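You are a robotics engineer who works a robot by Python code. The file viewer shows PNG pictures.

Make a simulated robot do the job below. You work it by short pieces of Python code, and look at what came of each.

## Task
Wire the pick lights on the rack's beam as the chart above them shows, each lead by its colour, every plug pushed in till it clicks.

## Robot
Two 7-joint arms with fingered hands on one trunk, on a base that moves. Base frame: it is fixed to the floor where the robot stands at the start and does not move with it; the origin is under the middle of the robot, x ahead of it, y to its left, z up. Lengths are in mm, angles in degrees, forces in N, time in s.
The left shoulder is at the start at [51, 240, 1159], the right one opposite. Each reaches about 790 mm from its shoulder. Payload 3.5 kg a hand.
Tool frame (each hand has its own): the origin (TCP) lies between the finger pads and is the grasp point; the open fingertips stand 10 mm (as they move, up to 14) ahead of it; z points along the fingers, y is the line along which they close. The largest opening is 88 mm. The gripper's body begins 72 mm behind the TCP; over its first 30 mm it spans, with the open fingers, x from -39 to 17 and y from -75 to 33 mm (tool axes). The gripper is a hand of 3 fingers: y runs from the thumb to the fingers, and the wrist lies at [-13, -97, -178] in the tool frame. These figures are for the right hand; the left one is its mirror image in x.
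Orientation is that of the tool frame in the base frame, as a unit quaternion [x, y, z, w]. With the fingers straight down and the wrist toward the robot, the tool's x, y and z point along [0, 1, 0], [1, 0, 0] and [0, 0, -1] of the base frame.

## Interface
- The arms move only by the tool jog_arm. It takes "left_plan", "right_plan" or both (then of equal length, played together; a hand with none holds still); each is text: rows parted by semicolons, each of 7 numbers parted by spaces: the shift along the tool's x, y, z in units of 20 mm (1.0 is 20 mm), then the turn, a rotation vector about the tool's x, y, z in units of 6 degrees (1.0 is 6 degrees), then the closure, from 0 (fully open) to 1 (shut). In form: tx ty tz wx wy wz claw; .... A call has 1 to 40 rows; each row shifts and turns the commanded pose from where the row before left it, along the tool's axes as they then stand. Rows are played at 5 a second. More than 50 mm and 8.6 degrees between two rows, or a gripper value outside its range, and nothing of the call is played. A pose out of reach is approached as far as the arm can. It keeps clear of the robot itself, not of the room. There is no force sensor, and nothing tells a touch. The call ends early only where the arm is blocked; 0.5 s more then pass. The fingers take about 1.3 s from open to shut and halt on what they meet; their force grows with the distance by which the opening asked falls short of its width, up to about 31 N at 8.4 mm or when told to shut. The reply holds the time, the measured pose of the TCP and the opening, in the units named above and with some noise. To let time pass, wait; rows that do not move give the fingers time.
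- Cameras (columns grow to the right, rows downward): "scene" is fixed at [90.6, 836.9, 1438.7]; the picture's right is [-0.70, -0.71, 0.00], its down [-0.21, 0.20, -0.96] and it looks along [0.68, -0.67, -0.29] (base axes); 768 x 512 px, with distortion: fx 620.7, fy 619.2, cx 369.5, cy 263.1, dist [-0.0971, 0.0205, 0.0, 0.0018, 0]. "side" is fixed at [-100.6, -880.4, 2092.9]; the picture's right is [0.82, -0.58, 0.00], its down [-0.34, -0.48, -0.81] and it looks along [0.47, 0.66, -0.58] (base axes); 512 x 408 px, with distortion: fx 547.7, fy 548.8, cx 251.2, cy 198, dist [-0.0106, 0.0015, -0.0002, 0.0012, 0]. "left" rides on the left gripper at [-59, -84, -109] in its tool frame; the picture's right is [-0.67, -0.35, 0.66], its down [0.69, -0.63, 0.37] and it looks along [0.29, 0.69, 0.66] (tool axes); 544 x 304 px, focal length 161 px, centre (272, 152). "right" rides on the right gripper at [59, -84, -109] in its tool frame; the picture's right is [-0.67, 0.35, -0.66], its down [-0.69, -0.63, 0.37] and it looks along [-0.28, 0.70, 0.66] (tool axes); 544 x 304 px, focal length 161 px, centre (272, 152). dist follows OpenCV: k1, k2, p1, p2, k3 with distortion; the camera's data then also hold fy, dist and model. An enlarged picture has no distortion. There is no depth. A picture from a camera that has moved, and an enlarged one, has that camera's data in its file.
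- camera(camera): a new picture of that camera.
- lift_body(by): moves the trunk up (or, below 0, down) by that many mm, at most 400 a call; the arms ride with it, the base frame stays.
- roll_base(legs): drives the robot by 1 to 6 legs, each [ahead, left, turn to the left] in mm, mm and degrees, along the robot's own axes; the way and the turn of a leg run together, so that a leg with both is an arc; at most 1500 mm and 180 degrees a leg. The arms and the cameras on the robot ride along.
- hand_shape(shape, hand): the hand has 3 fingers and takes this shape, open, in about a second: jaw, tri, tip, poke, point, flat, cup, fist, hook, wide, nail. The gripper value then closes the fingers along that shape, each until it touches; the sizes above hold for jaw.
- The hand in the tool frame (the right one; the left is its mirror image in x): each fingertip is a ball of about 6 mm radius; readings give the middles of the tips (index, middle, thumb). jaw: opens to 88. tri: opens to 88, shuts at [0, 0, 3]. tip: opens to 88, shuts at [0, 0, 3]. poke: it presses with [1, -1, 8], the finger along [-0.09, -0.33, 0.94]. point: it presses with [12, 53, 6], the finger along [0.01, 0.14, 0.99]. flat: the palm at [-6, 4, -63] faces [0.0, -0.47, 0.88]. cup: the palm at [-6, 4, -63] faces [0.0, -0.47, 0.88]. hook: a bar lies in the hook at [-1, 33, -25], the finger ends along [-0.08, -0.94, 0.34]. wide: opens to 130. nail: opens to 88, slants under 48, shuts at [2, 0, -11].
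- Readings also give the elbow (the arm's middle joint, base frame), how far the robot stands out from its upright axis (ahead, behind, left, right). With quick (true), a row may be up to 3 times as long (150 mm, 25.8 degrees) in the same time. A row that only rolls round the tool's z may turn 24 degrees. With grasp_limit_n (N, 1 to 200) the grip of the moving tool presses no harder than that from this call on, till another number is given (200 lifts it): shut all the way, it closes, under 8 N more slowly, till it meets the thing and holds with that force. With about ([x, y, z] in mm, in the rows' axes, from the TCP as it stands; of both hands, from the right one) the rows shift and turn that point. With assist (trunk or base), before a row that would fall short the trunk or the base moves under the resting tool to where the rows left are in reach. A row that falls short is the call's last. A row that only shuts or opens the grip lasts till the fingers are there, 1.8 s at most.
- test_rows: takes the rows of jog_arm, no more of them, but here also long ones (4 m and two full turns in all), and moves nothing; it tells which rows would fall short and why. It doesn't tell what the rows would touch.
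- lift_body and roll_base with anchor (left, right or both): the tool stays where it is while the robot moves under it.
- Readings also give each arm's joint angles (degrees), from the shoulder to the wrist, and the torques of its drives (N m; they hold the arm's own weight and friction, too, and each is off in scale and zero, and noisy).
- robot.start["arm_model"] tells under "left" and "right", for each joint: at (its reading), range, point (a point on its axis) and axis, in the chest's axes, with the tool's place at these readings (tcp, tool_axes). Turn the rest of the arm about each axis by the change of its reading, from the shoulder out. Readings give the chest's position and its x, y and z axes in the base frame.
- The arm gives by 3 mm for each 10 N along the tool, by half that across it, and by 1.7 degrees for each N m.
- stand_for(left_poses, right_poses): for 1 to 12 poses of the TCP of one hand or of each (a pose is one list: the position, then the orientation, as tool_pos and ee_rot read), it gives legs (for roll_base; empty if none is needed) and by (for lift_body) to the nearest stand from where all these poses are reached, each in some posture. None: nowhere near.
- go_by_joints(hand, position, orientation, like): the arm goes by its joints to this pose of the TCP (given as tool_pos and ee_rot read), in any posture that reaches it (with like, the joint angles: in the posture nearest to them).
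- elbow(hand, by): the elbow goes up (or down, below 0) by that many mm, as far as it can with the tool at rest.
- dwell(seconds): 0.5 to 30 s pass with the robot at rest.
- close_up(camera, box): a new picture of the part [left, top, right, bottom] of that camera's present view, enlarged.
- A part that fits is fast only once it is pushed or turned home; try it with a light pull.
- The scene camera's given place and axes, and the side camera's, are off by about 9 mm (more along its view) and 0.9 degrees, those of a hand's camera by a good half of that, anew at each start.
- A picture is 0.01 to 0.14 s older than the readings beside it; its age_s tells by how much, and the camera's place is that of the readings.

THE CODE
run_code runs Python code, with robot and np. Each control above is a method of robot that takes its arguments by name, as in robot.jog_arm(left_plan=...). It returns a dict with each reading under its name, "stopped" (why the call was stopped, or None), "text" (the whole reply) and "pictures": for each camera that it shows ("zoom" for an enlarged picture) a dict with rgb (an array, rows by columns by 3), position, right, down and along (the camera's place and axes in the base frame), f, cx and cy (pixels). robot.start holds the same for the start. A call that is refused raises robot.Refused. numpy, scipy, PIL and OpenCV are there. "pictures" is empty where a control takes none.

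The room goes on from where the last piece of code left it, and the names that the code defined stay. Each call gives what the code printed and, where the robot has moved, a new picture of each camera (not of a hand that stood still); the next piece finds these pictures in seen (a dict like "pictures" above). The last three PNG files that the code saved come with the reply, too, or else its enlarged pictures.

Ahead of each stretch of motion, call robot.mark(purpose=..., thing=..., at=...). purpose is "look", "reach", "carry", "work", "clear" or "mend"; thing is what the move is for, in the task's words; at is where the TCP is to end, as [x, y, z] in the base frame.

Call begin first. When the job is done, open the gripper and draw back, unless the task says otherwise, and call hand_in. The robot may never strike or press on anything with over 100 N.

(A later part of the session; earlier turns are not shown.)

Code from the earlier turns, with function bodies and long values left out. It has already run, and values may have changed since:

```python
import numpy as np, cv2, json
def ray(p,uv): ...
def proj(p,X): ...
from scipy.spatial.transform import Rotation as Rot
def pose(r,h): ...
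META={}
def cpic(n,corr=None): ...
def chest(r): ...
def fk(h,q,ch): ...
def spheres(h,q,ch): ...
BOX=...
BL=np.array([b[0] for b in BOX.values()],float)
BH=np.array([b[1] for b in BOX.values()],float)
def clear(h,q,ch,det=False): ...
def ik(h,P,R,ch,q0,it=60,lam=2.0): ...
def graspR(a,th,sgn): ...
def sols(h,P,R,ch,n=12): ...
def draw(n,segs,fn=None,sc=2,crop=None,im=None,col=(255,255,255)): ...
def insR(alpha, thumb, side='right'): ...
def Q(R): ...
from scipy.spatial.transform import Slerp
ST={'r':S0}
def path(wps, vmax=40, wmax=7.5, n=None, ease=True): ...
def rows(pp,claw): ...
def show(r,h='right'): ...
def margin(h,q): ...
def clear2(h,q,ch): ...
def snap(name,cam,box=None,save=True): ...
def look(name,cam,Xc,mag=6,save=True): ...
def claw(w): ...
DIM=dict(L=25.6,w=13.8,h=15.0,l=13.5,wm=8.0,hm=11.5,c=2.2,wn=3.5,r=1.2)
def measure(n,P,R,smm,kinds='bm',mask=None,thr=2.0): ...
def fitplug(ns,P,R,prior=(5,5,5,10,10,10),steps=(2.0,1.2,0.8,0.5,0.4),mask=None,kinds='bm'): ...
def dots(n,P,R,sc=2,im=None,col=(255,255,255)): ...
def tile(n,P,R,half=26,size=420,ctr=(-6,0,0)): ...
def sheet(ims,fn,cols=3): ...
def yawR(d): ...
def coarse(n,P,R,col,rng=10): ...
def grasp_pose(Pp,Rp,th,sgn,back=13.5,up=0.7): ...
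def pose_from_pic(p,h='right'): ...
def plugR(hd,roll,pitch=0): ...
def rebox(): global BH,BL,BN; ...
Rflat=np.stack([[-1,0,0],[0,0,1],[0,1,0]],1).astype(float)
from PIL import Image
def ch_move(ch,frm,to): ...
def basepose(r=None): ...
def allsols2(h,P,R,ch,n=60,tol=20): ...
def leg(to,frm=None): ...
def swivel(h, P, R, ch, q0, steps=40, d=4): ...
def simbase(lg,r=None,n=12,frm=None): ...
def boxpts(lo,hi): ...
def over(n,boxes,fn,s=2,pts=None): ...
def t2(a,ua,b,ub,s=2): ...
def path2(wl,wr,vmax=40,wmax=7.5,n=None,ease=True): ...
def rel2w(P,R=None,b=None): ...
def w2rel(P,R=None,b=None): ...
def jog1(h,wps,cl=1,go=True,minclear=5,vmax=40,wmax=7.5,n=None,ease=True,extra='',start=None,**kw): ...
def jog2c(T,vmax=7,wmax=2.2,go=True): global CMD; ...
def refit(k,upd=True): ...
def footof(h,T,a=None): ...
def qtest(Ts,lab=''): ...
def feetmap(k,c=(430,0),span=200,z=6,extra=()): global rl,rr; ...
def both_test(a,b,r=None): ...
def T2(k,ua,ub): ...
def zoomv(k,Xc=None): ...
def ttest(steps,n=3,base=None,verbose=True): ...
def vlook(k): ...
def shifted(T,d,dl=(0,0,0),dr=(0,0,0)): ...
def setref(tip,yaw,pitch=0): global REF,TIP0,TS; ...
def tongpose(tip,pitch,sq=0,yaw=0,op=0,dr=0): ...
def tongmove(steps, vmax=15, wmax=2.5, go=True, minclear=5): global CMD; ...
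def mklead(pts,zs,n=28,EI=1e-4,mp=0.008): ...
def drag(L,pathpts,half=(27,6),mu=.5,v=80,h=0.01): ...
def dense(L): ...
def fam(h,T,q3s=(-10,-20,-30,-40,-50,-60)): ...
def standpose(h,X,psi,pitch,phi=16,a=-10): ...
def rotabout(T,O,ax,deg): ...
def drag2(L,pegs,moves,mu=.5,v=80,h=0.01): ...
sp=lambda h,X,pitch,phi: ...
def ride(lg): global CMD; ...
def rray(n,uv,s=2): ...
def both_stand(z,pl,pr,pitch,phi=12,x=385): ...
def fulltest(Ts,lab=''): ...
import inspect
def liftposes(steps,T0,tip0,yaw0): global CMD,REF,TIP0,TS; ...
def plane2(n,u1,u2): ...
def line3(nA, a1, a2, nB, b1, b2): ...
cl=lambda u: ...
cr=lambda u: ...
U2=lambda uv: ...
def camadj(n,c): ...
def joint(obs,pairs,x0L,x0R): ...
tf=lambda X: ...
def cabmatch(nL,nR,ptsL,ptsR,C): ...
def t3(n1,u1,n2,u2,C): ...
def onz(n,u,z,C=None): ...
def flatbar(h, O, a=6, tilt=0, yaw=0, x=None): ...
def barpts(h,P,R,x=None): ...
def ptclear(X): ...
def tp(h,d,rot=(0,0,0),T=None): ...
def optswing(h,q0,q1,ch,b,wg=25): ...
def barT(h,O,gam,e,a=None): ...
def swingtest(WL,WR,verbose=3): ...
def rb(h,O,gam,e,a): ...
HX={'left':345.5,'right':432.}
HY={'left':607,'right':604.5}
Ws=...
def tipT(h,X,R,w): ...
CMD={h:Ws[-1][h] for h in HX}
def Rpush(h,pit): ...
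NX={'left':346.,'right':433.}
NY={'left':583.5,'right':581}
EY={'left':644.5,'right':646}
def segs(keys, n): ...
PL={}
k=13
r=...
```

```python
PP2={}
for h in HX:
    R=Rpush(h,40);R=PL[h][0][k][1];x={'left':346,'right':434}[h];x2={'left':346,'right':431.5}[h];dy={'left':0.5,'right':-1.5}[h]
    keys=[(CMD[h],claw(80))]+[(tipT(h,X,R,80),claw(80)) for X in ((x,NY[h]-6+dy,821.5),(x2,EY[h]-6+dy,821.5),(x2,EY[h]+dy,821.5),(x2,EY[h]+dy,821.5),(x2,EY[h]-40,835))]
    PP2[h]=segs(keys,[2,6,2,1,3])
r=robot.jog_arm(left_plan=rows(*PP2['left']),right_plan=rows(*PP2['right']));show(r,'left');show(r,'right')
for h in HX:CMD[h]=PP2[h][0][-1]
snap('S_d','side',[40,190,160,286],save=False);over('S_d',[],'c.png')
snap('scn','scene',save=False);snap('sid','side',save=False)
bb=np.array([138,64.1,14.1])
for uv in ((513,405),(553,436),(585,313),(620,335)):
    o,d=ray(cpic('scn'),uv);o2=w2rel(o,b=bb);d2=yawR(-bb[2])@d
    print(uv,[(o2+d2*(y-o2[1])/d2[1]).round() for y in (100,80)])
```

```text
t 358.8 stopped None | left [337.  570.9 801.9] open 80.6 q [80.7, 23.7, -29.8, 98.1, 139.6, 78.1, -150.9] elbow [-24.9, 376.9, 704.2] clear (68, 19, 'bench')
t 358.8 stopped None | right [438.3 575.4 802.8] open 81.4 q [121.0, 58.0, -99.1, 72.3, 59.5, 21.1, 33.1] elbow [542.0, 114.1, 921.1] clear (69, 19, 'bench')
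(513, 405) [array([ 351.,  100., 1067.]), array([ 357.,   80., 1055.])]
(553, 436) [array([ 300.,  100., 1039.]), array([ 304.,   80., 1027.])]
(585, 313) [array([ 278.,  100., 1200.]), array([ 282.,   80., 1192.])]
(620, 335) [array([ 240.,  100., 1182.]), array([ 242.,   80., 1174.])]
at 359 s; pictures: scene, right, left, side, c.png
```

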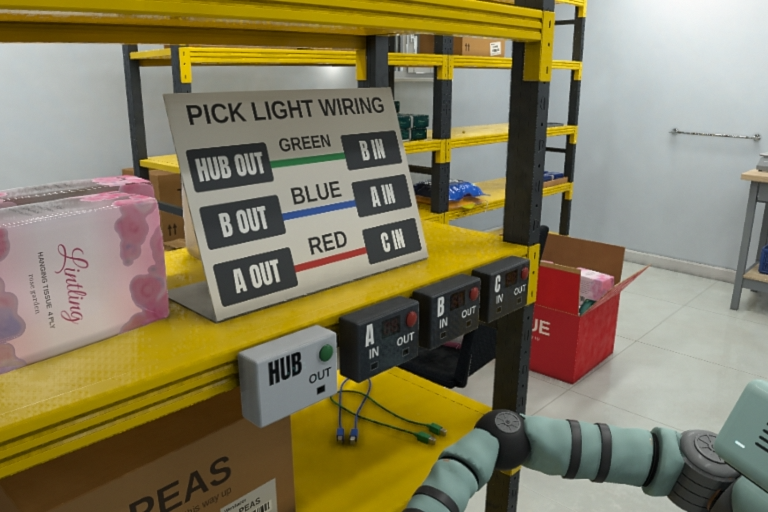

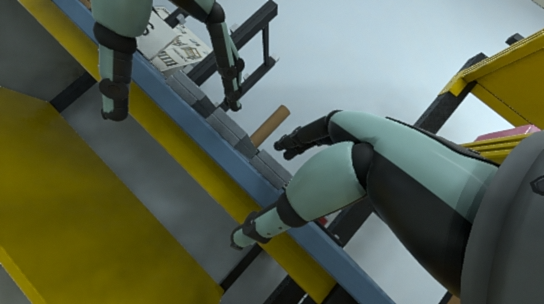

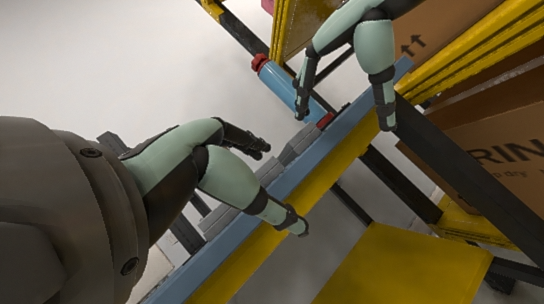

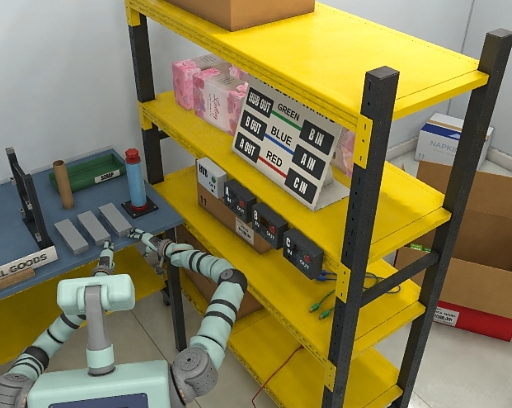

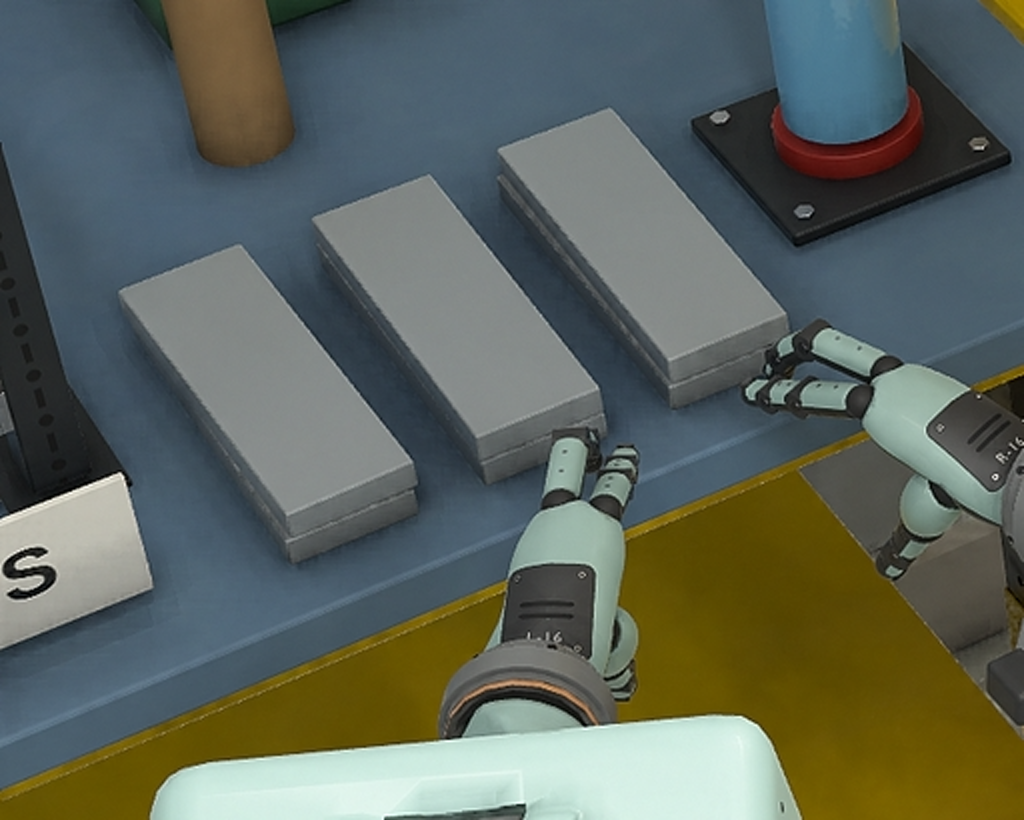

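```python
r=ST['r'];ch0=chest(r);b0=basepose()
print(robot.start['chest position'],robot.start['chest axes'],robot.start['trunk travel left (down, up)'])
seenT={}
for n,m in META.items():
    rr_=m['r']
    try:
        c=chest(rr_);b=basepose(rr_);seenT[round(rr_['trunk travel left (down, up)'][1]/10)]=(w2rel(c[0],b=b).round(),round(np.degrees(np.arcsin(-c[1][2,0])),1),rr_['trunk travel left (down, up)'])
    except Exception as e:pass
for k_ in sorted(seenT):print(seenT[k_])
BOX['low']=([694,-200,245],[1150,900,299]);rebox()
def sols(h,P,R,c,n=14):
    S=[]
    for q in allsols2(h,P,R,c,n):S+=swivel(h,P,R,c,q,12,7)
    return [q for q in S if q[1]>8 and q[0]<130]
def fams(h,P,R,c,n=14):
    S=sols(h,P,R,c,n);o={}
    for q in S:
        k=('B' if q[5]>0 else 'A');sc=min(margin(h,q),clear2(h,q,c))
        if k not in o or sc>o[k][0]:o[k]=(sc,q)
    return o
def clear2(h,q,ch):
    C,r_=spheres(h,q,ch);C,r_=C[:15],r_[:15]
    D=np.maximum(BL[None]-C[:,None],C[:,None]-BH[None]);return (np.linalg.norm(np.maximum(D,0),axis=2)+np.minimum(D.max(2),0)-r_[:,None]).min()
for h,bs in (('left',(245,100,-20)),('left',(265,-20,-35)),('left',(255,100,-12)),('right',(250,180,15)),('right',(240,160,25))):
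    c=ch_move(ch0,b0,bs)
    for sg in (1,-1):
        o=fams(h,np.array([934,179,306.]),graspR((1,0,0),28,sg),c)
        print(h,bs,sg,[(k,round(v[0]),v[1].round().astype(int).tolist(),round(clear2(h,v[1],c))) for k,v in o.items()])
```

```text
[10.0, -2.6, 1162.4] [[0.9921, 0.0001, -0.1257], [0.0, 1.0, 0.0008], [0.1257, -0.0008, 0.9921]] [-239.0, 215.0]
Traceback (most recent call last):
  File "code277", line 5, in <module>
    rr_=m['r']
        ~^^^^^
KeyError: 'r'
at 359 s; pictures: none, as the robot has not moved
```

```python
seenT={}
for n,m in META.items():
    try:
        rr_=m['r'];c=chest(rr_);b=basepose(rr_);seenT[round(rr_['trunk travel left (down, up)'][1]/10)]=(w2rel(c[0],b=b).round(),round(np.degrees(np.arcsin(-c[1][2,0])),1),rr_['trunk travel left (down, up)'])
    except Exception as e:pass
for k_ in sorted(seenT):print(seenT[k_])
BOX['low']=([694,-200,245],[1150,900,299]);rebox()
def sols(h,P,R,c,n=14):
    S=[]
    for q in allsols2(h,P,R,c,n):S+=swivel(h,P,R,c,q,12,7)
    return [q for q in S if q[1]>8 and q[0]<130]
def clear2(h,q,ch):
    C,r_=spheres(h,q,ch);C,r_=C[:15],r_[:15]
    D=np.maximum(BL[None]-C[:,None],C[:,None]-BH[None]);return (np.linalg.norm(np.maximum(D,0),axis=2)+np.minimum(D.max(2),0)-r_[:,None]).min()
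def fams(h,P,R,c,n=14):
    S=sols(h,P,R,c,n);o={}
    for q in S:
        k=('B' if q[5]>0 else 'A');sc=min(margin(h,q),clear2(h,q,c))
        if k not in o or sc>o[k][0]:o[k]=(sc,q)
    return o
for h,bs in (('left',(245,100,-20)),('left',(265,-20,-35)),('left',(255,100,-12)),('right',(250,180,15)),('right',(240,160,25))):
    c=ch_move(ch0,b0,bs)
    for sg in (1,-1):
        o=fams(h,np.array([934,179,306.]),graspR((1,0,0),28,sg),c)
        print(h,bs,sg,[(k,round(v[0]),v[1].round().astype(int).tolist(),round(clear2(h,v[1],c))) for k,v in o.items()])
```

```text
(array([   9.,   -1., 1162.]), np.float64(7.2), [-239.0, 215.0])
(array([  36.,    3., 1091.]), np.float64(12.3), [-171.0, 283.0])
(array([  44.,    3., 1079.]), np.float64(13.2), [-161.0, 294.0])
(array([  43.,   -0., 1078.]), np.float64(13.2), [-160.0, 295.0])
(array([123.,  -2., 887.]), np.float64(30.9), [-3.0, 451.0])
left (245, 100, -20) 1 [('B', 36, [57, 14, -18, 42, 127, 90, -52], 36)]
left (245, 100, -20) -1 [('A', 46, [42, 24, 6, 55, 81, -51, -100], 46), ('B', 41, [42, 26, 2, 55, -122, 49, 55], 41)]
left (265, -20, -35) 1 [('A', 27, [29, 8, 35, 72, -21, -71, 145], 67), ('B', 38, [25, 17, 21, 72, 126, 78, -67], 67)]
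left (265, -20, -35) -1 [('A', 49, [24, 26, 48, 54, 93, -75, -115], 49), ('B', 46, [21, 30, 38, 54, -117, 69, 26], 46)]
left (255, 100, -12) 1 [('A', 1, [73, 8, -57, 20, 27, -82, -170], 1), ('B', 2, [73, 8, -54, 20, 157, 82, -38], 2)]
left (255, 100, -12) -1 [('A', 41, [50, 18, 1, 50, 76, -51, -101], 44), ('B', 39, [50, 21, -4, 50, -125, 48, 55], 39)]
right (250, 180, 15) 1 [('A', 44, [53, 21, -15, 48, 77, -38, -91], 45), ('B', 42, [53, 21, -16, 48, -122, 37, 70], 44)]
right (250, 180, 15) -1 []
right (240, 160, 25) 1 [('A', 47, [43, 24, -4, 56, 74, -40, -88], 49), ('B', 41, [44, 28, -10, 56, -121, 36, 74], 41)]
right (240, 160, 25) -1 []
at 359 s; pictures: none, as the robot has not moved
```

```python
TU=np.array([3,160,171,239,340,454.]);TX=[123,43,36,9,-12,-20];TZ=[887,1078,1091,1162,1268,1385];TP=[30.9,13.2,12.3,7.2,2.5,0]
def chestat(bs,u):
    G=yawR(bs[2]);return np.array([bs[0],bs[1],0])+G@np.array([np.interp(u,TU,TX),0,np.interp(u,TU,TZ)]),G@Rot.from_euler('y',np.interp(u,TU,TP),degrees=True).as_matrix()
Rt=graspR((1,0,0),28,1)
for u in (239,340,440):
  for bs in ((235,140,20),(130,250,20),(100,350,0),(150,300,10)):
    c=chestat(bs,u);o=fams('right',np.array([632,223.6,1066.2]),Rt,c,10)
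    print(u,bs,[(k,round(v[0]),v[1].round().astype(int).tolist(),round(clear2('right',v[1],c))) for k,v in o.items()])
```

```text
239 (235, 140, 20) [('A', 5, [54, 17, -19, 137, 109, -158, 59], 5), ('B', -25, [79, 55, -50, 138, -149, 96, 170], -25)]
239 (130, 250, 20) [('A', 16, [44, 38, 1, 128, 107, -129, 18], 30), ('B', 16, [45, 52, -8, 128, -148, 109, 123], 30)]
239 (100, 350, 0) [('A', 30, [95, 71, -78, 107, 117, -48, -32], 30), ('B', 30, [112, 71, -101, 107, -72, 35, 119], 30)]
239 (150, 300, 10) [('A', 18, [47, 29, 0, 126, 111, -136, 15], 30), ('B', 18, [49, 48, -11, 126, -144, 108, 117], 30)]
340 (235, 140, 20) [('A', 12, [27, 9, -23, 132, 67, -127, 13], 30), ('B', 7, [27, 10, -23, 132, 157, 126, 104], 30)]
340 (130, 250, 20) [('A', 21, [25, 24, -1, 123, 83, -117, -8], 30), ('B', 20, [34, 59, -27, 124, -142, 76, 136], 30)]
340 (100, 350, 0) [('A', 30, [49, 45, -34, 100, 95, -76, -31], 30), ('B', 30, [68, 60, -66, 101, -104, 48, 120], 30)]
340 (150, 300, 10) [('A', 23, [28, 16, 0, 121, 87, -124, -13], 30)]
440 (235, 140, 20) [('A', 22, [12, 11, -28, 122, 46, -97, -10], 30)]
440 (130, 250, 20) [('A', 30, [12, 10, 1, 114, 65, -102, -34], 30), ('B', 19, [37, 63, -54, 115, -145, 48, 153], 30)]
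440 (100, 350, 0) [('A', 30, [29, 10, -3, 90, 75, -100, -51], 30), ('B', 30, [72, 54, -92, 92, -89, 22, 119], 30)]
440 (150, 300, 10) [('A', 30, [87, 62, -116, 113, 16, -17, 47], 30), ('B', 28, [42, 61, -58, 113, -136, 45, 142], 30)]
at 359 s; pictures: none, as the robot has not moved
```

```python
BP=np.array([235,140,20.]);chP=ch_move(ch0,b0,BP)
def clearT(h,q,ch):
    P,R=fk(h,q,ch)[:2];return min(clear(h,q,ch),ptclear(P+np.array([[0,48,3],[0,-48,3]])@R.T)-8)
qpick,ok=ik('right',np.array([934,179,306.]),Rt,chP,[43,24,-4,56,74,-40,-88]);print(ok,qpick.round())
q=qpick
for P in np.linspace([934,179,306],[650,179,440],12):q,ok=ik('right',P,Rt,chP,q)
qRready=q;print(ok,q.round(),clear('right',q,chP,True))
qLpark=np.array([-5,22,-5,115,60,-40,-50.])
for h,q1 in (('right',qRready),('left',qLpark)):
    q0=np.array(r[h+'_joint angles']);print(h,w2rel(fk(h,q1,ch0)[0]).round(),[w2rel(p).round() for p in fk(h,q1,ch0)[2][[3,5]]],clear(h,q1,chP,True))
    for t in np.linspace(0,1,11):
        qq=q0+(q1-q0)*t;print('  ',fk(h,qq,ch0)[0].round(),round(clearT(h,qq,ch0)))
```

```text
True [ 53.  19.  -7.  46.  72. -38. -91.]
True [  1.   8. -19. 128.  30. -64. -46.] (99, 12, 'shelf')
right [ 403. -105.  440.] [array([  33., -272.,  594.]), array([ 302., -172.,  603.])] (99, 12, 'shelf')
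   [435. 572. 807.] 34
   [366. 549. 697.] 24
   [298. 509. 613.] 81
   [238. 463. 557.] 125
   [189. 418. 525.] 146
   [158. 381. 510.] 179
   [148. 352. 504.] 220
   [159. 327. 497.] 250
   [190. 297. 484.] 277
   [237. 253. 464.] 318
   [290. 187. 440.] 335
left [382. 218. 379.] [array([ 12., 351., 627.]), array([279., 300., 533.])] (97, 4, 'bench')
   [336. 569. 806.] 34
   [311. 581. 785.] 15
   [286. 583. 762.] 2
   [261. 574. 735.] 15
   [238. 556. 701.] 37
   [216. 530. 659.] 65
   [192. 498. 609.] 105
   [162. 461. 552.] 168
   [120. 418. 490.] 241
   [ 65. 369. 430.] 273
   [ -8. 315. 379.] 263
at 359 s; pictures: none, as the robot has not moved
```

```python
aB=np.array([-0.707,0.707,0]);RB=graspR(aB,28,-1)
for u,bs in ((200,(250,-100,0)),(200,(270,-50,-15)),(239,(280,-150,0)),(160,(260,-150,10))):
    c=chestat(bs,u);o=fams('left',np.array([880,99,760.5]),RB,c,10)
    print(u,bs,[(k,round(v[0]),v[1].round().astype(int).tolist(),clear('left',v[1],c,True)) for k,v in o.items()])
RI_=insR(62,'down','left');print(RI_.round(2))
for u,bs in ((239,(100,150,0)),(300,(100,100,0)),(400,(100,150,0)),(239,(150,150,15))):
    c=chestat(bs,u);o=fams('left',np.array([636,288,1066.]),RI_,c,10)
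    print(u,bs,[(k,round(v[0]),v[1].round().astype(int).tolist(),clear('left',v[1],c,True)) for k,v in o.items()])
```

```text
200 (250, -100, 0) [('A', -13, [82, 8, -79, 19, 75, -103, 104], (-13, 5, 'lights'))]
200 (270, -50, -15) [('A', 25, [49, 9, -4, 64, 20, -139, 106], (38, 19, 'shelf')), ('B', -56, [80, 39, -91, 65, -162, 120, -122], (-56, 4, 'lights'))]
239 (280, -150, 0) [('B', 5, [63, 8, -29, 30, 137, 106, -150], (5, 5, 'lights'))]
160 (260, -150, 10) [('A', 31, [82, 8, -53, 34, 55, -117, 104], (31, 5, 'lights')), ('B', -8, [92, 12, -89, 34, -162, 108, -140], (-8, 5, 'lights'))]
[[ 0.9  0.   0.5]
 [ 0.5  0.  -0.9]
 [-0.   1.   0. ]]
239 (100, 150, 0) [('A', 25, [39, 53, -43, 91, -131, -57, -130], (12, 19, 'lights')), ('B', 25, [31, 40, -22, 91, -10, 51, 43], (12, 19, 'lights'))]
300 (100, 100, 0) [('A', 25, [36, 49, -45, 74, -132, -75, -117], (12, 19, 'lights')), ('B', 25, [27, 9, 20, 74, -78, 88, 61], (12, 19, 'lights'))]
400 (100, 150, 0) [('A', 25, [46, 33, -78, 43, -102, -103, -117], (12, 19, 'lights')), ('B', 25, [30, 12, 1, 43, -63, 98, 29], (12, 19, 'lights'))]
239 (150, 150, 15) [('A', 25, [56, 44, -63, 88, -123, -61, -133], (12, 19, 'lights')), ('B', 25, [37, 25, -27, 87, -27, 53, 54], (12, 19, 'lights'))]
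at 359 s; pictures: none, as the robot has not moved
```

```python
qL0=np.array(r['left_joint angles']);qR0=np.array(r['right_joint angles']);CMD={h:pose(r,h) for h in HX}
qLm,_=ik('left',CMD['left'][0]+[-45,-90,-35],CMD['left'][1],ch0,qL0);qLp=np.array([14,20,-22,108,130,72,-110.])
wl=[fk('left',qLm+(qLp-qLm)*t,ch0)[:2] for t in (0,0.33,0.66,1)]
wr=[(CMD['right'][0]+d,Rot.from_rotvec(yawR(63)@[0,a_,0],degrees=True).as_matrix()@CMD['right'][1]) for d,a_ in (([-25,-70,-25],0),([-50,-150,-100],6),([-70,-210,-190],12))]
a,b=path2([CMD['left']]+wl,[CMD['right']]+wr,38,7);both_test(a,b)
print(robot.test_rows(left_plan=rows(a,claw(50)),right_plan=rows(b,claw(50)))['text'][:300])
q=qR0
for T in b:q,ok=ik('right',*T,ch0,q)
print(q.round(),clear('left',qLp,chP,True),w2rel(wl[-1][0]))
for t in np.linspace(0,1,9):
    qq=q+(qRready-q)*t;C1,r1=spheres('left',qLp,ch0);C2,r2=spheres('right',qq,ch0)
    print('  ',fk('right',qq,ch0)[0].round(),round(clearT('right',qq,ch0)),round((np.linalg.norm(C1[:,None]-C2[None],axis=2)-r1[:,None]-r2[None]).min()))
```

```text
18 rows; room (64, 19, 'bench', 'R', 0) hand-hand 72 margin 16 qL [  17.   28.  -29.  108.  130.   77. -103.] qR [ 86.  74. -88. 115. 104.  29. -37.]
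every row is in reach
left fingertips at the last pose, as now bent (base frame): [[32.0, 444.0, 372.0], [18.0, 440.0, 368.0], [51.0, 354.0, 365.0]]
right fingertips at the last pose, as now bent (base frame): [[352.0, 396.0, 642.0], [366.0, 401.0, 640.0], [374.0, 329.0, 580.0]]
[ 86.  74. -88. 115. 104.  29. -37.] (92, 19, 'benchleg') [476.1 216.4 370.7]
   [368. 365. 613.] 67 288
   [277. 332. 583.] 58 212
   [208. 298. 569.] 80 151
   [161. 275. 564.] 116 121
   [139. 266. 560.] 166 102
   [143. 267. 550.] 202 93
   [173. 266. 526.] 249 93
   [226. 245. 487.] 305 107
   [290. 187. 440.] 335 165
at 359 s; pictures: scene, side
```

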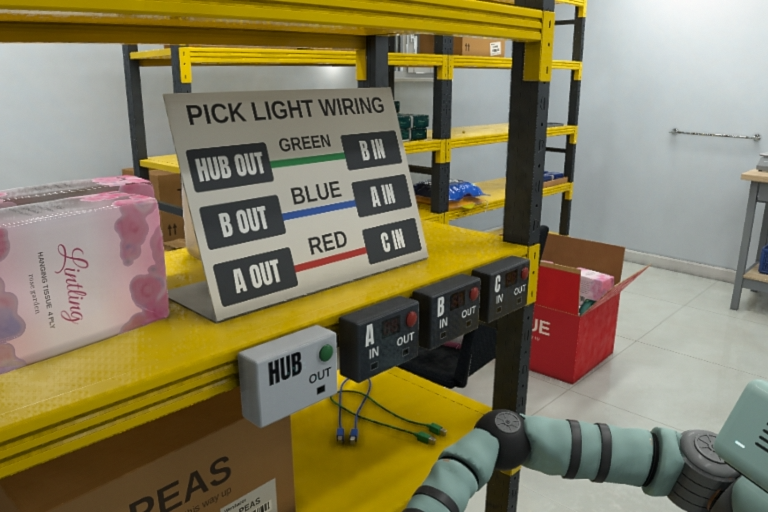

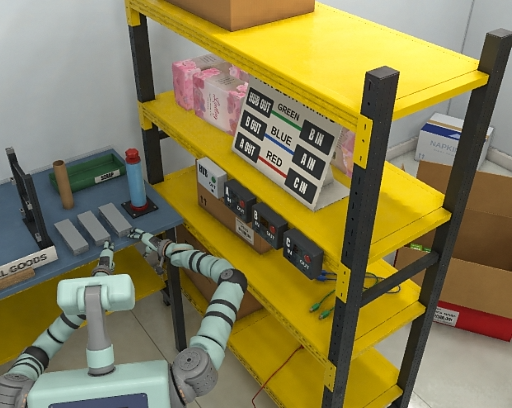

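```python
qLp=np.array([8,20,-22,112,130,72,-110.]);wl=[fk('left',qLm+(qLp-qLm)*t,ch0)[:2] for t in (0,0.33,0.66,1)]
wl=[(P+(CMD['left'][0]-fk('left',qL0,ch0)[0]),R) for P,R in wl]
a,b=path2([CMD['left']]+wl,[CMD['right']]+wr,38,7);both_test(a,b)
robot.mark(purpose='clear',thing='bars on the bench',at=[float(v) for v in wr[-1][0]])
r=robot.jog_arm(left_plan=rows(a,np.linspace(claw(80),claw(44),len(a))[1:]),right_plan=rows(b,np.linspace(claw(80),claw(44),len(b))[1:]));show(r,'left');show(r,'right')
ch0=chest(r);b0=basepose();chP=ch_move(ch0,b0,BP)
S=swivel('right',np.array([650,179,440.]),Rt,chP,qRready,12,3);qR=min(S,key=lambda q:abs(q[1]-17));print(qR.round())
P,R=rel2w(*w2rel(np.array([650,179,440.]),Rt,b=BP))
robot.mark(purpose='reach',thing='red lead\'s plug on the bottom shelf',at=[934,179,306])
r=robot.go_by_joints(hand='right',position=[float(v) for v in P],orientation=Q(R),like=[float(v) for v in qR]);show(r,'right')
lg=leg(BP);print(lg);simbase(lg)
```

```text
18 rows; room (64, 19, 'bench', 'R', 0) hand-hand 72 margin 17 qL [  13.   29.  -30.  111.  130.   78. -102.] qR [ 86.  74. -88. 115. 104.  29. -37.]
t 363.5 stopped None | left [ 16.  368.2 363.2] open 43.5 q [12.5, 28.9, -29.9, 111.6, 129.5, 78.1, -101.5] elbow [-270.0, 135.8, 597.1] clear (246, 19, 'benchlow')
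t 363.5 stopped None | right [365.9 362.7 612.6] open 43.6 q [45.0, 56.9, -32.1, 114.8, 52.7, -13.7, 15.8] elbow [553.3, -78.4, 690.7] clear (89, 5, 'shelf')
[  5.  18. -24. 128.  26. -61. -33.]
t 365.6 stopped None | right [288.8 187.4 440.1] open 43.7 q [5.6, 18.8, -25.6, 128.1, 24.9, -61.7, -30.8] elbow [333.3, -220.4, 593.6] clear (304, 5, 'post')
[349.4, 52.3, -43.0]
end [235. 140.] 20.0 {'left': (64, 4, 'bench'), 'right': (100, 12, 'shelf')}
at 366 s; pictures: scene, right, left, side
```

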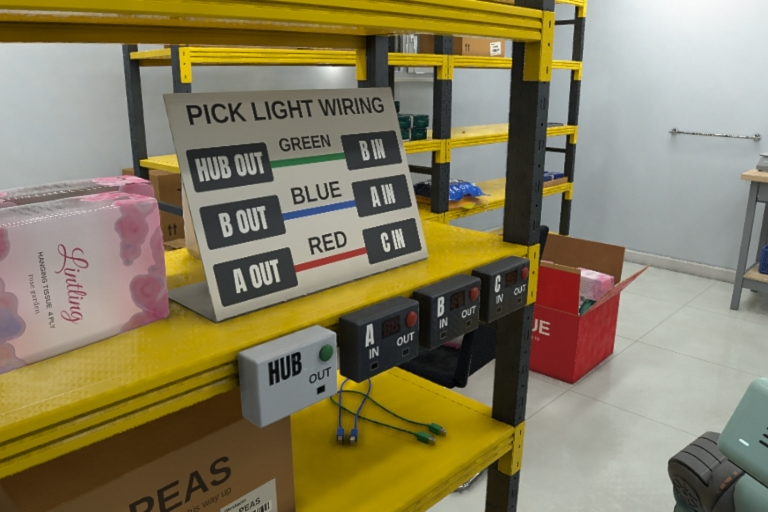

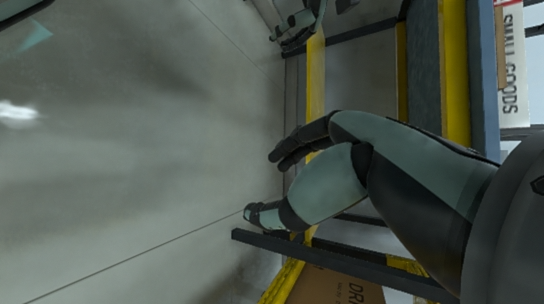

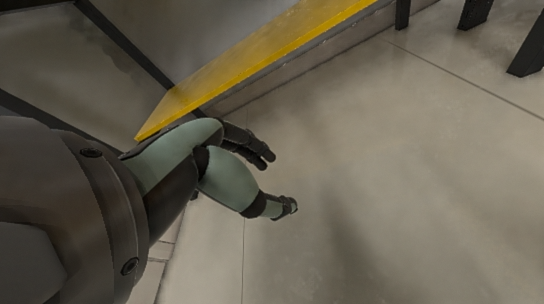

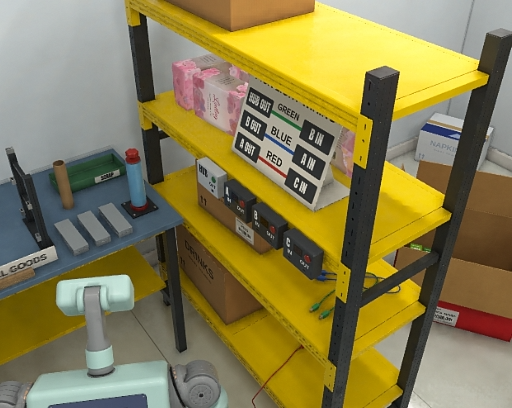

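```python
r=robot.roll_base(legs=[lg]);show(r,'left');show(r,'right');print(basepose(),r['stands out'])
for n,h in (('Le0','left'),('Re0','right')):
    snap(n,h,save=False);print(proj(cpic(n),np.array([934,179,306.])),proj(cpic(n),np.array([560,128,6.])))
```

```text
t 368.2 stopped None | left [584.7 496.2 363.7] open 43.5 q [12.5, 28.9, -30.0, 111.4, 129.5, 78.1, -101.5] elbow [218.3, 522.7, 597.1] clear (62, 4, 'bench')
t 368.2 stopped None | right [659.1 177.9 440. ] open 43.7 q [5.7, 18.9, -25.5, 128.2, 25.0, -61.7, -30.8] elbow [411.0, -144.4, 594.1] clear (91, 12, 'shelf')
[241.9 133.6  19.3] [482.0, 265.0, 443.0, 393.0]
[1480.8 -166.4] [736.3 568.2]
[254.2 258.8] [-17.4 141.8]
at 368 s; pictures: scene, right, left, side
```

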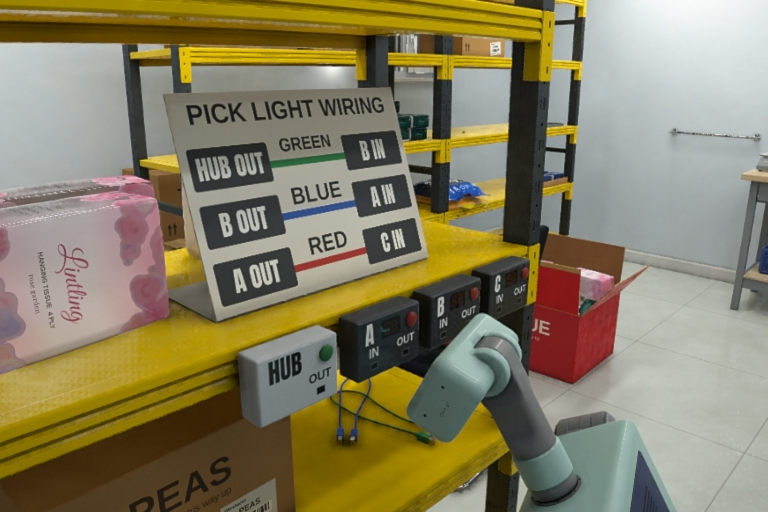

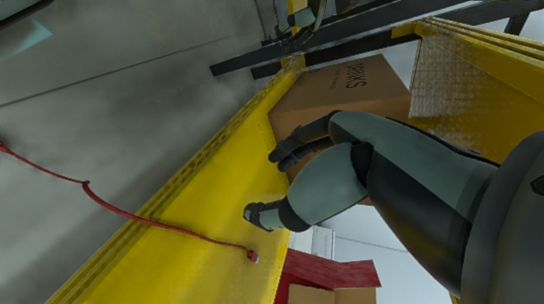

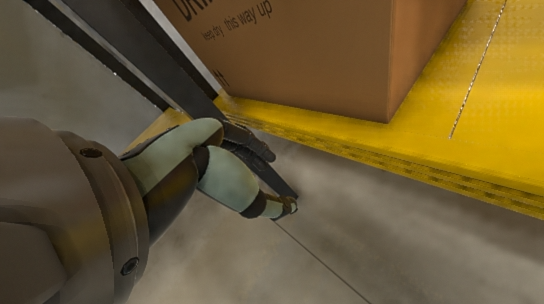

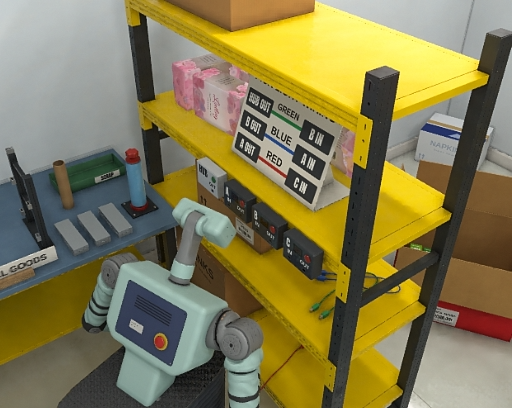

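```python
look('Re0z','right',np.array([934,179,306.]),6,save=False)
print(DIM);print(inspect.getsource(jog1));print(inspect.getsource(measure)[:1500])
print([n for n in ('drawplug','overplug','ovp','showfit','draw') if n in globals()])
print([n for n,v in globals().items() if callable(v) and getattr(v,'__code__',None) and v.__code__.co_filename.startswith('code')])
r=ST['r'];ch=chest(r);q=np.array(r['right_joint angles'])
for P in np.linspace([659,178,440],[915,179,345],6).tolist()+[[936,179,306]]:
    q,ok=ik('right',np.array(P),Rt,ch,q);print(np.round(P),ok,q.round(),round(clear2('right',q,ch)))
```

```text
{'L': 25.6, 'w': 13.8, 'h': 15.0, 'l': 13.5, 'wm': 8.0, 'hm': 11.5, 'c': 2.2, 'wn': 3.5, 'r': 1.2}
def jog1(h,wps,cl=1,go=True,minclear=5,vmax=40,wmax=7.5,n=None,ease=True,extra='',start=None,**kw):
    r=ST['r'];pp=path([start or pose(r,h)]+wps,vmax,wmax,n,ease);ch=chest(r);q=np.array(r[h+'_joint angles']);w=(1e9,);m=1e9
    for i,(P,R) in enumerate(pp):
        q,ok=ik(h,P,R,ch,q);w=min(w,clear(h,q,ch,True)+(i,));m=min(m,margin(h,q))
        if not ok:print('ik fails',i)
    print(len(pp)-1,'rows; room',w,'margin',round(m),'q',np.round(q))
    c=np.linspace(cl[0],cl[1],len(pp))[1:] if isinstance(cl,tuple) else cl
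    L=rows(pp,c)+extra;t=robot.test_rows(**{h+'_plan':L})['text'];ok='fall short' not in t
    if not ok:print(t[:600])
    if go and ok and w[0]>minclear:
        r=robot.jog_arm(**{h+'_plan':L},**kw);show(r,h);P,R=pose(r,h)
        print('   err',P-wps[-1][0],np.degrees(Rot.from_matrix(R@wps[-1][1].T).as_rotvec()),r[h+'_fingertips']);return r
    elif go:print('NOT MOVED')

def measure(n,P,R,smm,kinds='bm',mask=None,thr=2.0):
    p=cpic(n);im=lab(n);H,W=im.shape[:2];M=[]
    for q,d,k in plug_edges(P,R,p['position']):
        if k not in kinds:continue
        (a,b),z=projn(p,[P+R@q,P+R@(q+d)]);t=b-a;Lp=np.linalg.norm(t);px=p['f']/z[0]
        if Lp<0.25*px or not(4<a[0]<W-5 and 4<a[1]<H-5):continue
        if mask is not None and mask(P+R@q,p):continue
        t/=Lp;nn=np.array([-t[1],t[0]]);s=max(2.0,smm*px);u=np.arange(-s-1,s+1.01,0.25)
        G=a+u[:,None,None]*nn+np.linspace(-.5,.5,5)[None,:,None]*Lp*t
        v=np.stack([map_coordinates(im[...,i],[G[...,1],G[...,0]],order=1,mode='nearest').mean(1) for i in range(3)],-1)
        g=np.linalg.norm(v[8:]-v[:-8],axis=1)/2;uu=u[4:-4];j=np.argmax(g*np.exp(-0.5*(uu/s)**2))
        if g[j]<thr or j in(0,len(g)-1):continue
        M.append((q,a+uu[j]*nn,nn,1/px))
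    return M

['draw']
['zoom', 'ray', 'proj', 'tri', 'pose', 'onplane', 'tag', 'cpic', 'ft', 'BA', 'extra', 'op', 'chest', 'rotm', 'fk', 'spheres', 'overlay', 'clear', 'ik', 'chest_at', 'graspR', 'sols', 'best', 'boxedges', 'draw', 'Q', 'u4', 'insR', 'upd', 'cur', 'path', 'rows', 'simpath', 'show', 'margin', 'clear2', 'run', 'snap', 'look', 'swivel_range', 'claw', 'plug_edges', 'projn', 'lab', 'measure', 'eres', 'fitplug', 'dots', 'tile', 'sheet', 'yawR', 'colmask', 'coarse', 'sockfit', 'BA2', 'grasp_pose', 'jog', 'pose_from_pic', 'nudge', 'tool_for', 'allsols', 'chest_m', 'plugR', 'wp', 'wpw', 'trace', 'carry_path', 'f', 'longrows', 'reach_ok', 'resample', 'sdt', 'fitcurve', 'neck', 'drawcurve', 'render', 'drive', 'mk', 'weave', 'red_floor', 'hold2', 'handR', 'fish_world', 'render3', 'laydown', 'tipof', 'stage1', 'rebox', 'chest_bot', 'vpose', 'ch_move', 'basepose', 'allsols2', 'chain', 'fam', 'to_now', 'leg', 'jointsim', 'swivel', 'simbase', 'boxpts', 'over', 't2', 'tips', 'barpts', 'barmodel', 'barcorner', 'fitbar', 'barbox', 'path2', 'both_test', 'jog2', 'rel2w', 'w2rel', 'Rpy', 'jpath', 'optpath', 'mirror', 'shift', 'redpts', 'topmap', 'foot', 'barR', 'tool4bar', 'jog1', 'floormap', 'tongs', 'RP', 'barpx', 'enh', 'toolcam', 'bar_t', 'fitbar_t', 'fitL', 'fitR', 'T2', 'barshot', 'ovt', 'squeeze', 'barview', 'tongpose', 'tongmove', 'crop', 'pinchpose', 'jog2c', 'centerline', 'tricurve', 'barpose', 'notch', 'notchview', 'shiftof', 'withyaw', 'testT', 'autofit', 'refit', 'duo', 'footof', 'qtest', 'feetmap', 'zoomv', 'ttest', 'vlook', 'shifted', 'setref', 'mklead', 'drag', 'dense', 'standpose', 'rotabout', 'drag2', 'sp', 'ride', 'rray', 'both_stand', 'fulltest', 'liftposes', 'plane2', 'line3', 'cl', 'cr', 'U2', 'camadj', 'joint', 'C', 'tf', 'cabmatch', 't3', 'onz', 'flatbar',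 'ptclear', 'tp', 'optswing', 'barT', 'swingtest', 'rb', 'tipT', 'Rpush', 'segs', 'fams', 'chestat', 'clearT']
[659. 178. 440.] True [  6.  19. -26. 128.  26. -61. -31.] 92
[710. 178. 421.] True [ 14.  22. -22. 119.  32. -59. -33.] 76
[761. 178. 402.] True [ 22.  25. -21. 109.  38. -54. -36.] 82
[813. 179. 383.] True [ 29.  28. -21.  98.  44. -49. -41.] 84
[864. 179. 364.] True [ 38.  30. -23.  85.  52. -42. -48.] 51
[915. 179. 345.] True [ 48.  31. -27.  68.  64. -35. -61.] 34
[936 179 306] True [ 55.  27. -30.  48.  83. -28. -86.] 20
at 368 s; pictures: 974_zoom.png
```

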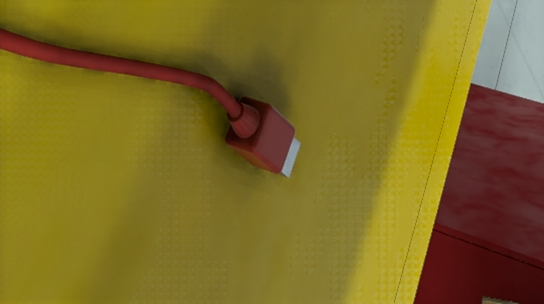

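```python
r=jog1('right',[(np.array([895,179,352.]),Rt)],claw(36),vmax=30)
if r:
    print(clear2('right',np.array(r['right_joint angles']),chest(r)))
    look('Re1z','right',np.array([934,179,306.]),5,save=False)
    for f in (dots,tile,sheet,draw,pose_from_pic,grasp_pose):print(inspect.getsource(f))
```

```text
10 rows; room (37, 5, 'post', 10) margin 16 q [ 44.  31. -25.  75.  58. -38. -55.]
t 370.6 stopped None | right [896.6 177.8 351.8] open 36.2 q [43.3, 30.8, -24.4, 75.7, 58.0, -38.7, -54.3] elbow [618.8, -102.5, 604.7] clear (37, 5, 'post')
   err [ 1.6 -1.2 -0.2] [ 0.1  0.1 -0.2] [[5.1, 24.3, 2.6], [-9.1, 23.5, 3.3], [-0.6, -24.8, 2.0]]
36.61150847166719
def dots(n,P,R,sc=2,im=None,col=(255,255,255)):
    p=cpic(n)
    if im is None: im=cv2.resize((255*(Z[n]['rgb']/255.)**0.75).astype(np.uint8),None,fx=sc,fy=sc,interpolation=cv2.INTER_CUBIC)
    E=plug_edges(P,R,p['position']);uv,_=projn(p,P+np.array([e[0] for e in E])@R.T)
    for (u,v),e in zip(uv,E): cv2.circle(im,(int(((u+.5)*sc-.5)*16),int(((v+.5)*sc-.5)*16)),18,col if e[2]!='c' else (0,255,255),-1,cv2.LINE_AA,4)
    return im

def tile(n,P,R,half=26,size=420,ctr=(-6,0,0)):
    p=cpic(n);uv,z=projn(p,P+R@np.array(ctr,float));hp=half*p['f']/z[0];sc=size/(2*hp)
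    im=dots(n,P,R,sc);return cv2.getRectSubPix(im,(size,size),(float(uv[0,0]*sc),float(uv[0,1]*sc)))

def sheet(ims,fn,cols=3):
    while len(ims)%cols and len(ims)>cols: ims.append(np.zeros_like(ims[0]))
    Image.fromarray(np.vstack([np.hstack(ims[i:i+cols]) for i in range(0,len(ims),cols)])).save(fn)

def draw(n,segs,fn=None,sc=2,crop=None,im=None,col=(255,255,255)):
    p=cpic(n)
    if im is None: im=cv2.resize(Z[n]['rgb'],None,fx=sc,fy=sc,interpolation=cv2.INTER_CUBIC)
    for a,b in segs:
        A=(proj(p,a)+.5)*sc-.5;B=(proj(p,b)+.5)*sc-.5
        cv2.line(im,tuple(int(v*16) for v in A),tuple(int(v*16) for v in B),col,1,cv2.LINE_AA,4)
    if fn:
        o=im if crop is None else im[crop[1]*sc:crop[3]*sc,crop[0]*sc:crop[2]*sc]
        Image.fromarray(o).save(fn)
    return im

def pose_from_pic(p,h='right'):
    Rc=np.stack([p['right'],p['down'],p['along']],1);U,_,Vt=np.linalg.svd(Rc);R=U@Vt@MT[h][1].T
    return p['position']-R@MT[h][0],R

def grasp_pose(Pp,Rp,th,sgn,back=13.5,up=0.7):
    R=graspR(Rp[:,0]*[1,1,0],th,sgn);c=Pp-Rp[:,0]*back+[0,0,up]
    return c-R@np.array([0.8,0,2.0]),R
at 371 s; pictures: scene, right, side, 978_zoom.png
```

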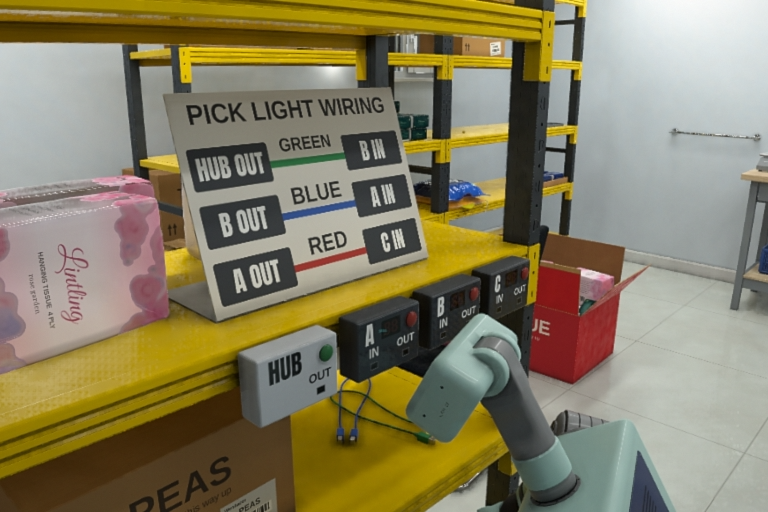

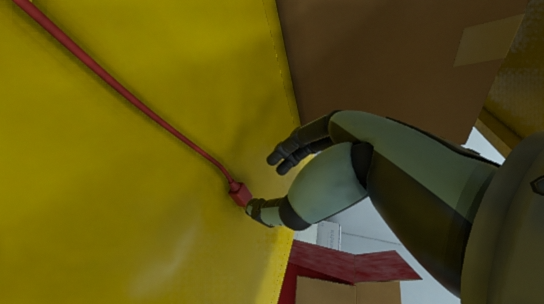

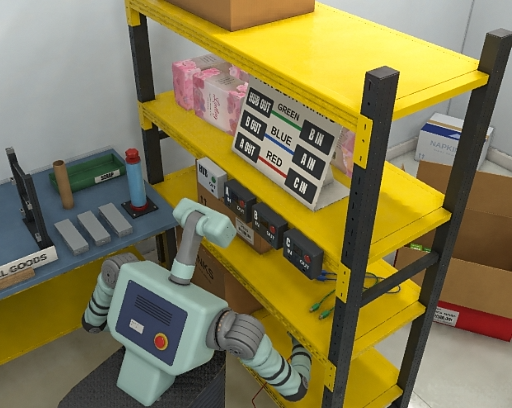

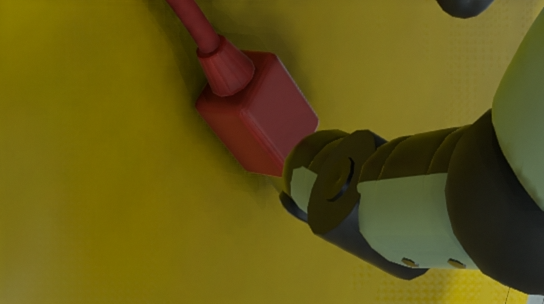

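```python
print(t2('Re0z',(236*2,117*2),'Re1z',(210*2,50*2)),t2('Re0z',(295*2,128*2),'Re1z',(319*2,123*2)),t2('Re0z',(272*2,104*2),'Re1z',(274*2,55*2)))
P0=np.array([947,179.6,306.]);R0=plugR(1,90)
P0=coarse('Re1z',P0,R0,'R') if False else P0
X=t2('Re0z',(272*2,104*2),'Re1z',(274*2,55*2))[0];P0=X+[25,-6.8,-6.4]
mk_=lambda X,p:(p['f']>700 and p['position'][0]>700 and proj(p,X)[0]>278 and proj(p,X)[1]>128)
P1,R1,info,Ms=fitplug(['Re0z','Re1z'],P0,R0,prior=(5,5,5,3,3,8),mask=mk_)
print(P1,Rot.from_matrix(R1).as_euler('ZYX',degrees=True),info)
sheet([tile(n,P1,R1,size=500) for n in ('Re0z','Re1z')],'a.png')
for n in ('Re0z','Re1z'):
    Pa,Ra,info,_=fitplug([n],P1,R1,prior=(5,5,5,3,3,8),steps=(0.8,0.5,0.4),mask=mk_);print(n,Pa,Rot.from_matrix(Ra).as_euler('ZYX',degrees=True),info)
```

```text
(array([899.4, 178.3, 307.4]), [0.5, 0.5]) (array([936.9, 189.4, 311.2]), [0.5, 0.5]) (array([911.8, 188.2, 311.7]), [0.1, 0.1])
[933.4 180.4 308. ] [ 4.   4.1 88.5] {'Re0z': (74, 0.12), 'Re1z': (54, 0.09)}
Re0z [933.6 180.3 308. ] [ 4.   4.8 88.1] {'Re0z': (66, 0.08)}
Re1z [934.1 180.8 308.2] [ 4.2  1.6 87.7] {'Re1z': (54, 0.02)}
at 371 s; pictures: a.png
```

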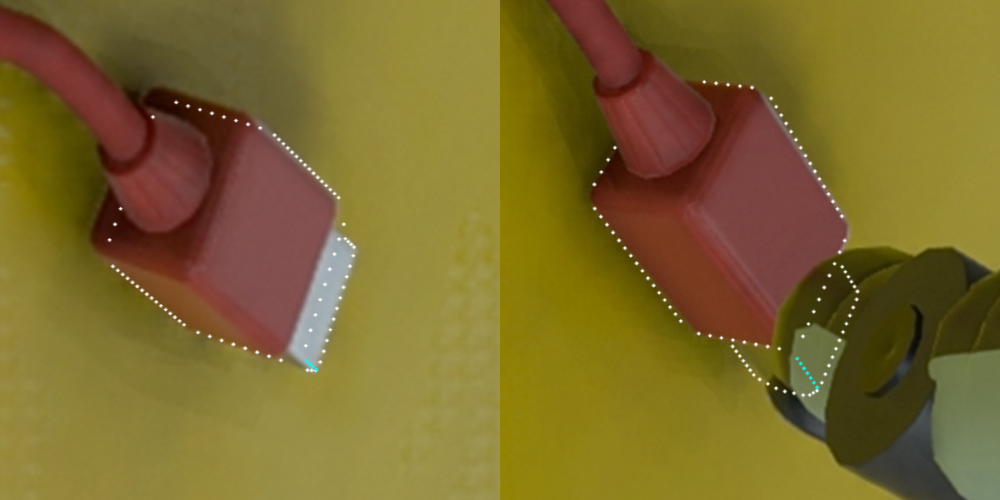

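```python
for ns in (['Re1z'],['Re0z','Re1z']):
    P1,R1,info,Ms=fitplug(ns,np.array([934,180.6,308.]),plugR(4,90),prior=(8,8,8,.3,8,.3),mask=mk_,kinds='b');print(P1,Rot.from_matrix(R1).as_euler('ZYX',degrees=True),info)
def grasp2(Pp,ax,th,sg,back=17,up=0.4):
    ax=np.array(ax,float)*[1,1,0];ax/=np.linalg.norm(ax);R=graspR(ax,th,sg);return Pp-ax*back+[0,0,up]-R@[0,0,3],R
r=ST['r'];ch=chest(r);q=np.array(r['right_joint angles'])
Tg=grasp2(P1,R1[:,0],21,1);print(Tg[0])
for P,R in path([pose(r,'right'),Tg],n=5):
    q,ok=ik('right',P,R,ch,q);print(ok,q.round(),round(clear2('right',q,ch)),fk('right',q,ch)[2][3].round(),clear('right',q,ch,True))
```

```text
[934.1 180.5 308.7] [ 3.5  0.2 89.8] {'Re1z': (47, 0.05)}
[932.9 180.  308.4] [ 1.3  0.1 89.8] {'Re0z': (52, 0.17), 'Re1z': (43, 0.06)}
[914.8 179.6 311.6]
True [ 44.  31. -25.  75.  59. -38. -55.] 37 [ 621. -100.  608.] (37, 5, 'post')
True [ 45.  31. -25.  72.  61. -38. -57.] 35 [626. -97. 609.] (35, 5, 'post')
True [ 47.  31. -27.  68.  66. -37. -61.] 35 [636. -89. 613.] (35, 5, 'post')
True [ 49.  30. -28.  62.  72. -37. -66.] 33 [645. -80. 616.] (33, 4, 'shelf')
True [ 52.  29. -28.  56.  78. -37. -72.] 26 [653. -67. 619.] (26, 4, 'shelf')
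True [ 53.  28. -28.  53.  81. -38. -75.] 22 [656. -60. 620.] (22, 4, 'shelf')
at 371 s; pictures: none, as the robot has not moved
```

```python
Pp=np.array([933.5,180.3,308.5]);Tg=grasp2(Pp,(np.cos(0.05),np.sin(0.05),0),21,1)
Tg=(Tg[0]+[-0.8,0.6,0.3],Tg[1])
r=jog1('right',[(Tg[0]+[-4,0,16],Tg[1]),Tg],(claw(36),claw(30)),vmax=12)
if r:
    look('Re2z','right',np.array([918,180,309.]),4,save=False)
    Image.fromarray(dots('Re2z',Pp,plugR(3,90))).save('a.png')
    P,R=pose(r,'right');print((P+np.array(r['right_fingertips'])@R.T).round(1))
```

```text
6 rows; room (21, 4, 'shelf', 6) margin 50 q [ 54.  28. -27.  52.  83. -39. -78.]
t 372.3 stopped None | right [913.  181.1 313.8] open 30.4 q [52.9, 28.3, -27.1, 54.2, 81.5, -39.4, -76.3] elbow [652.7, -62.2, 621.4] clear (23, 4, 'shelf')
   err [-1.6  1.1  1.8] [ 0.1 -0.3  0.4] [[4.2, 19.7, 2.6], [-9.5, 21.7, 3.3], [0.2, -20.8, 1.9]]
[[908.9 200.6 309.9]
 [921.8 203.3 314.2]
 [914.7 160.4 311.9]]
at 372 s; pictures: scene, right, side, a.png
```

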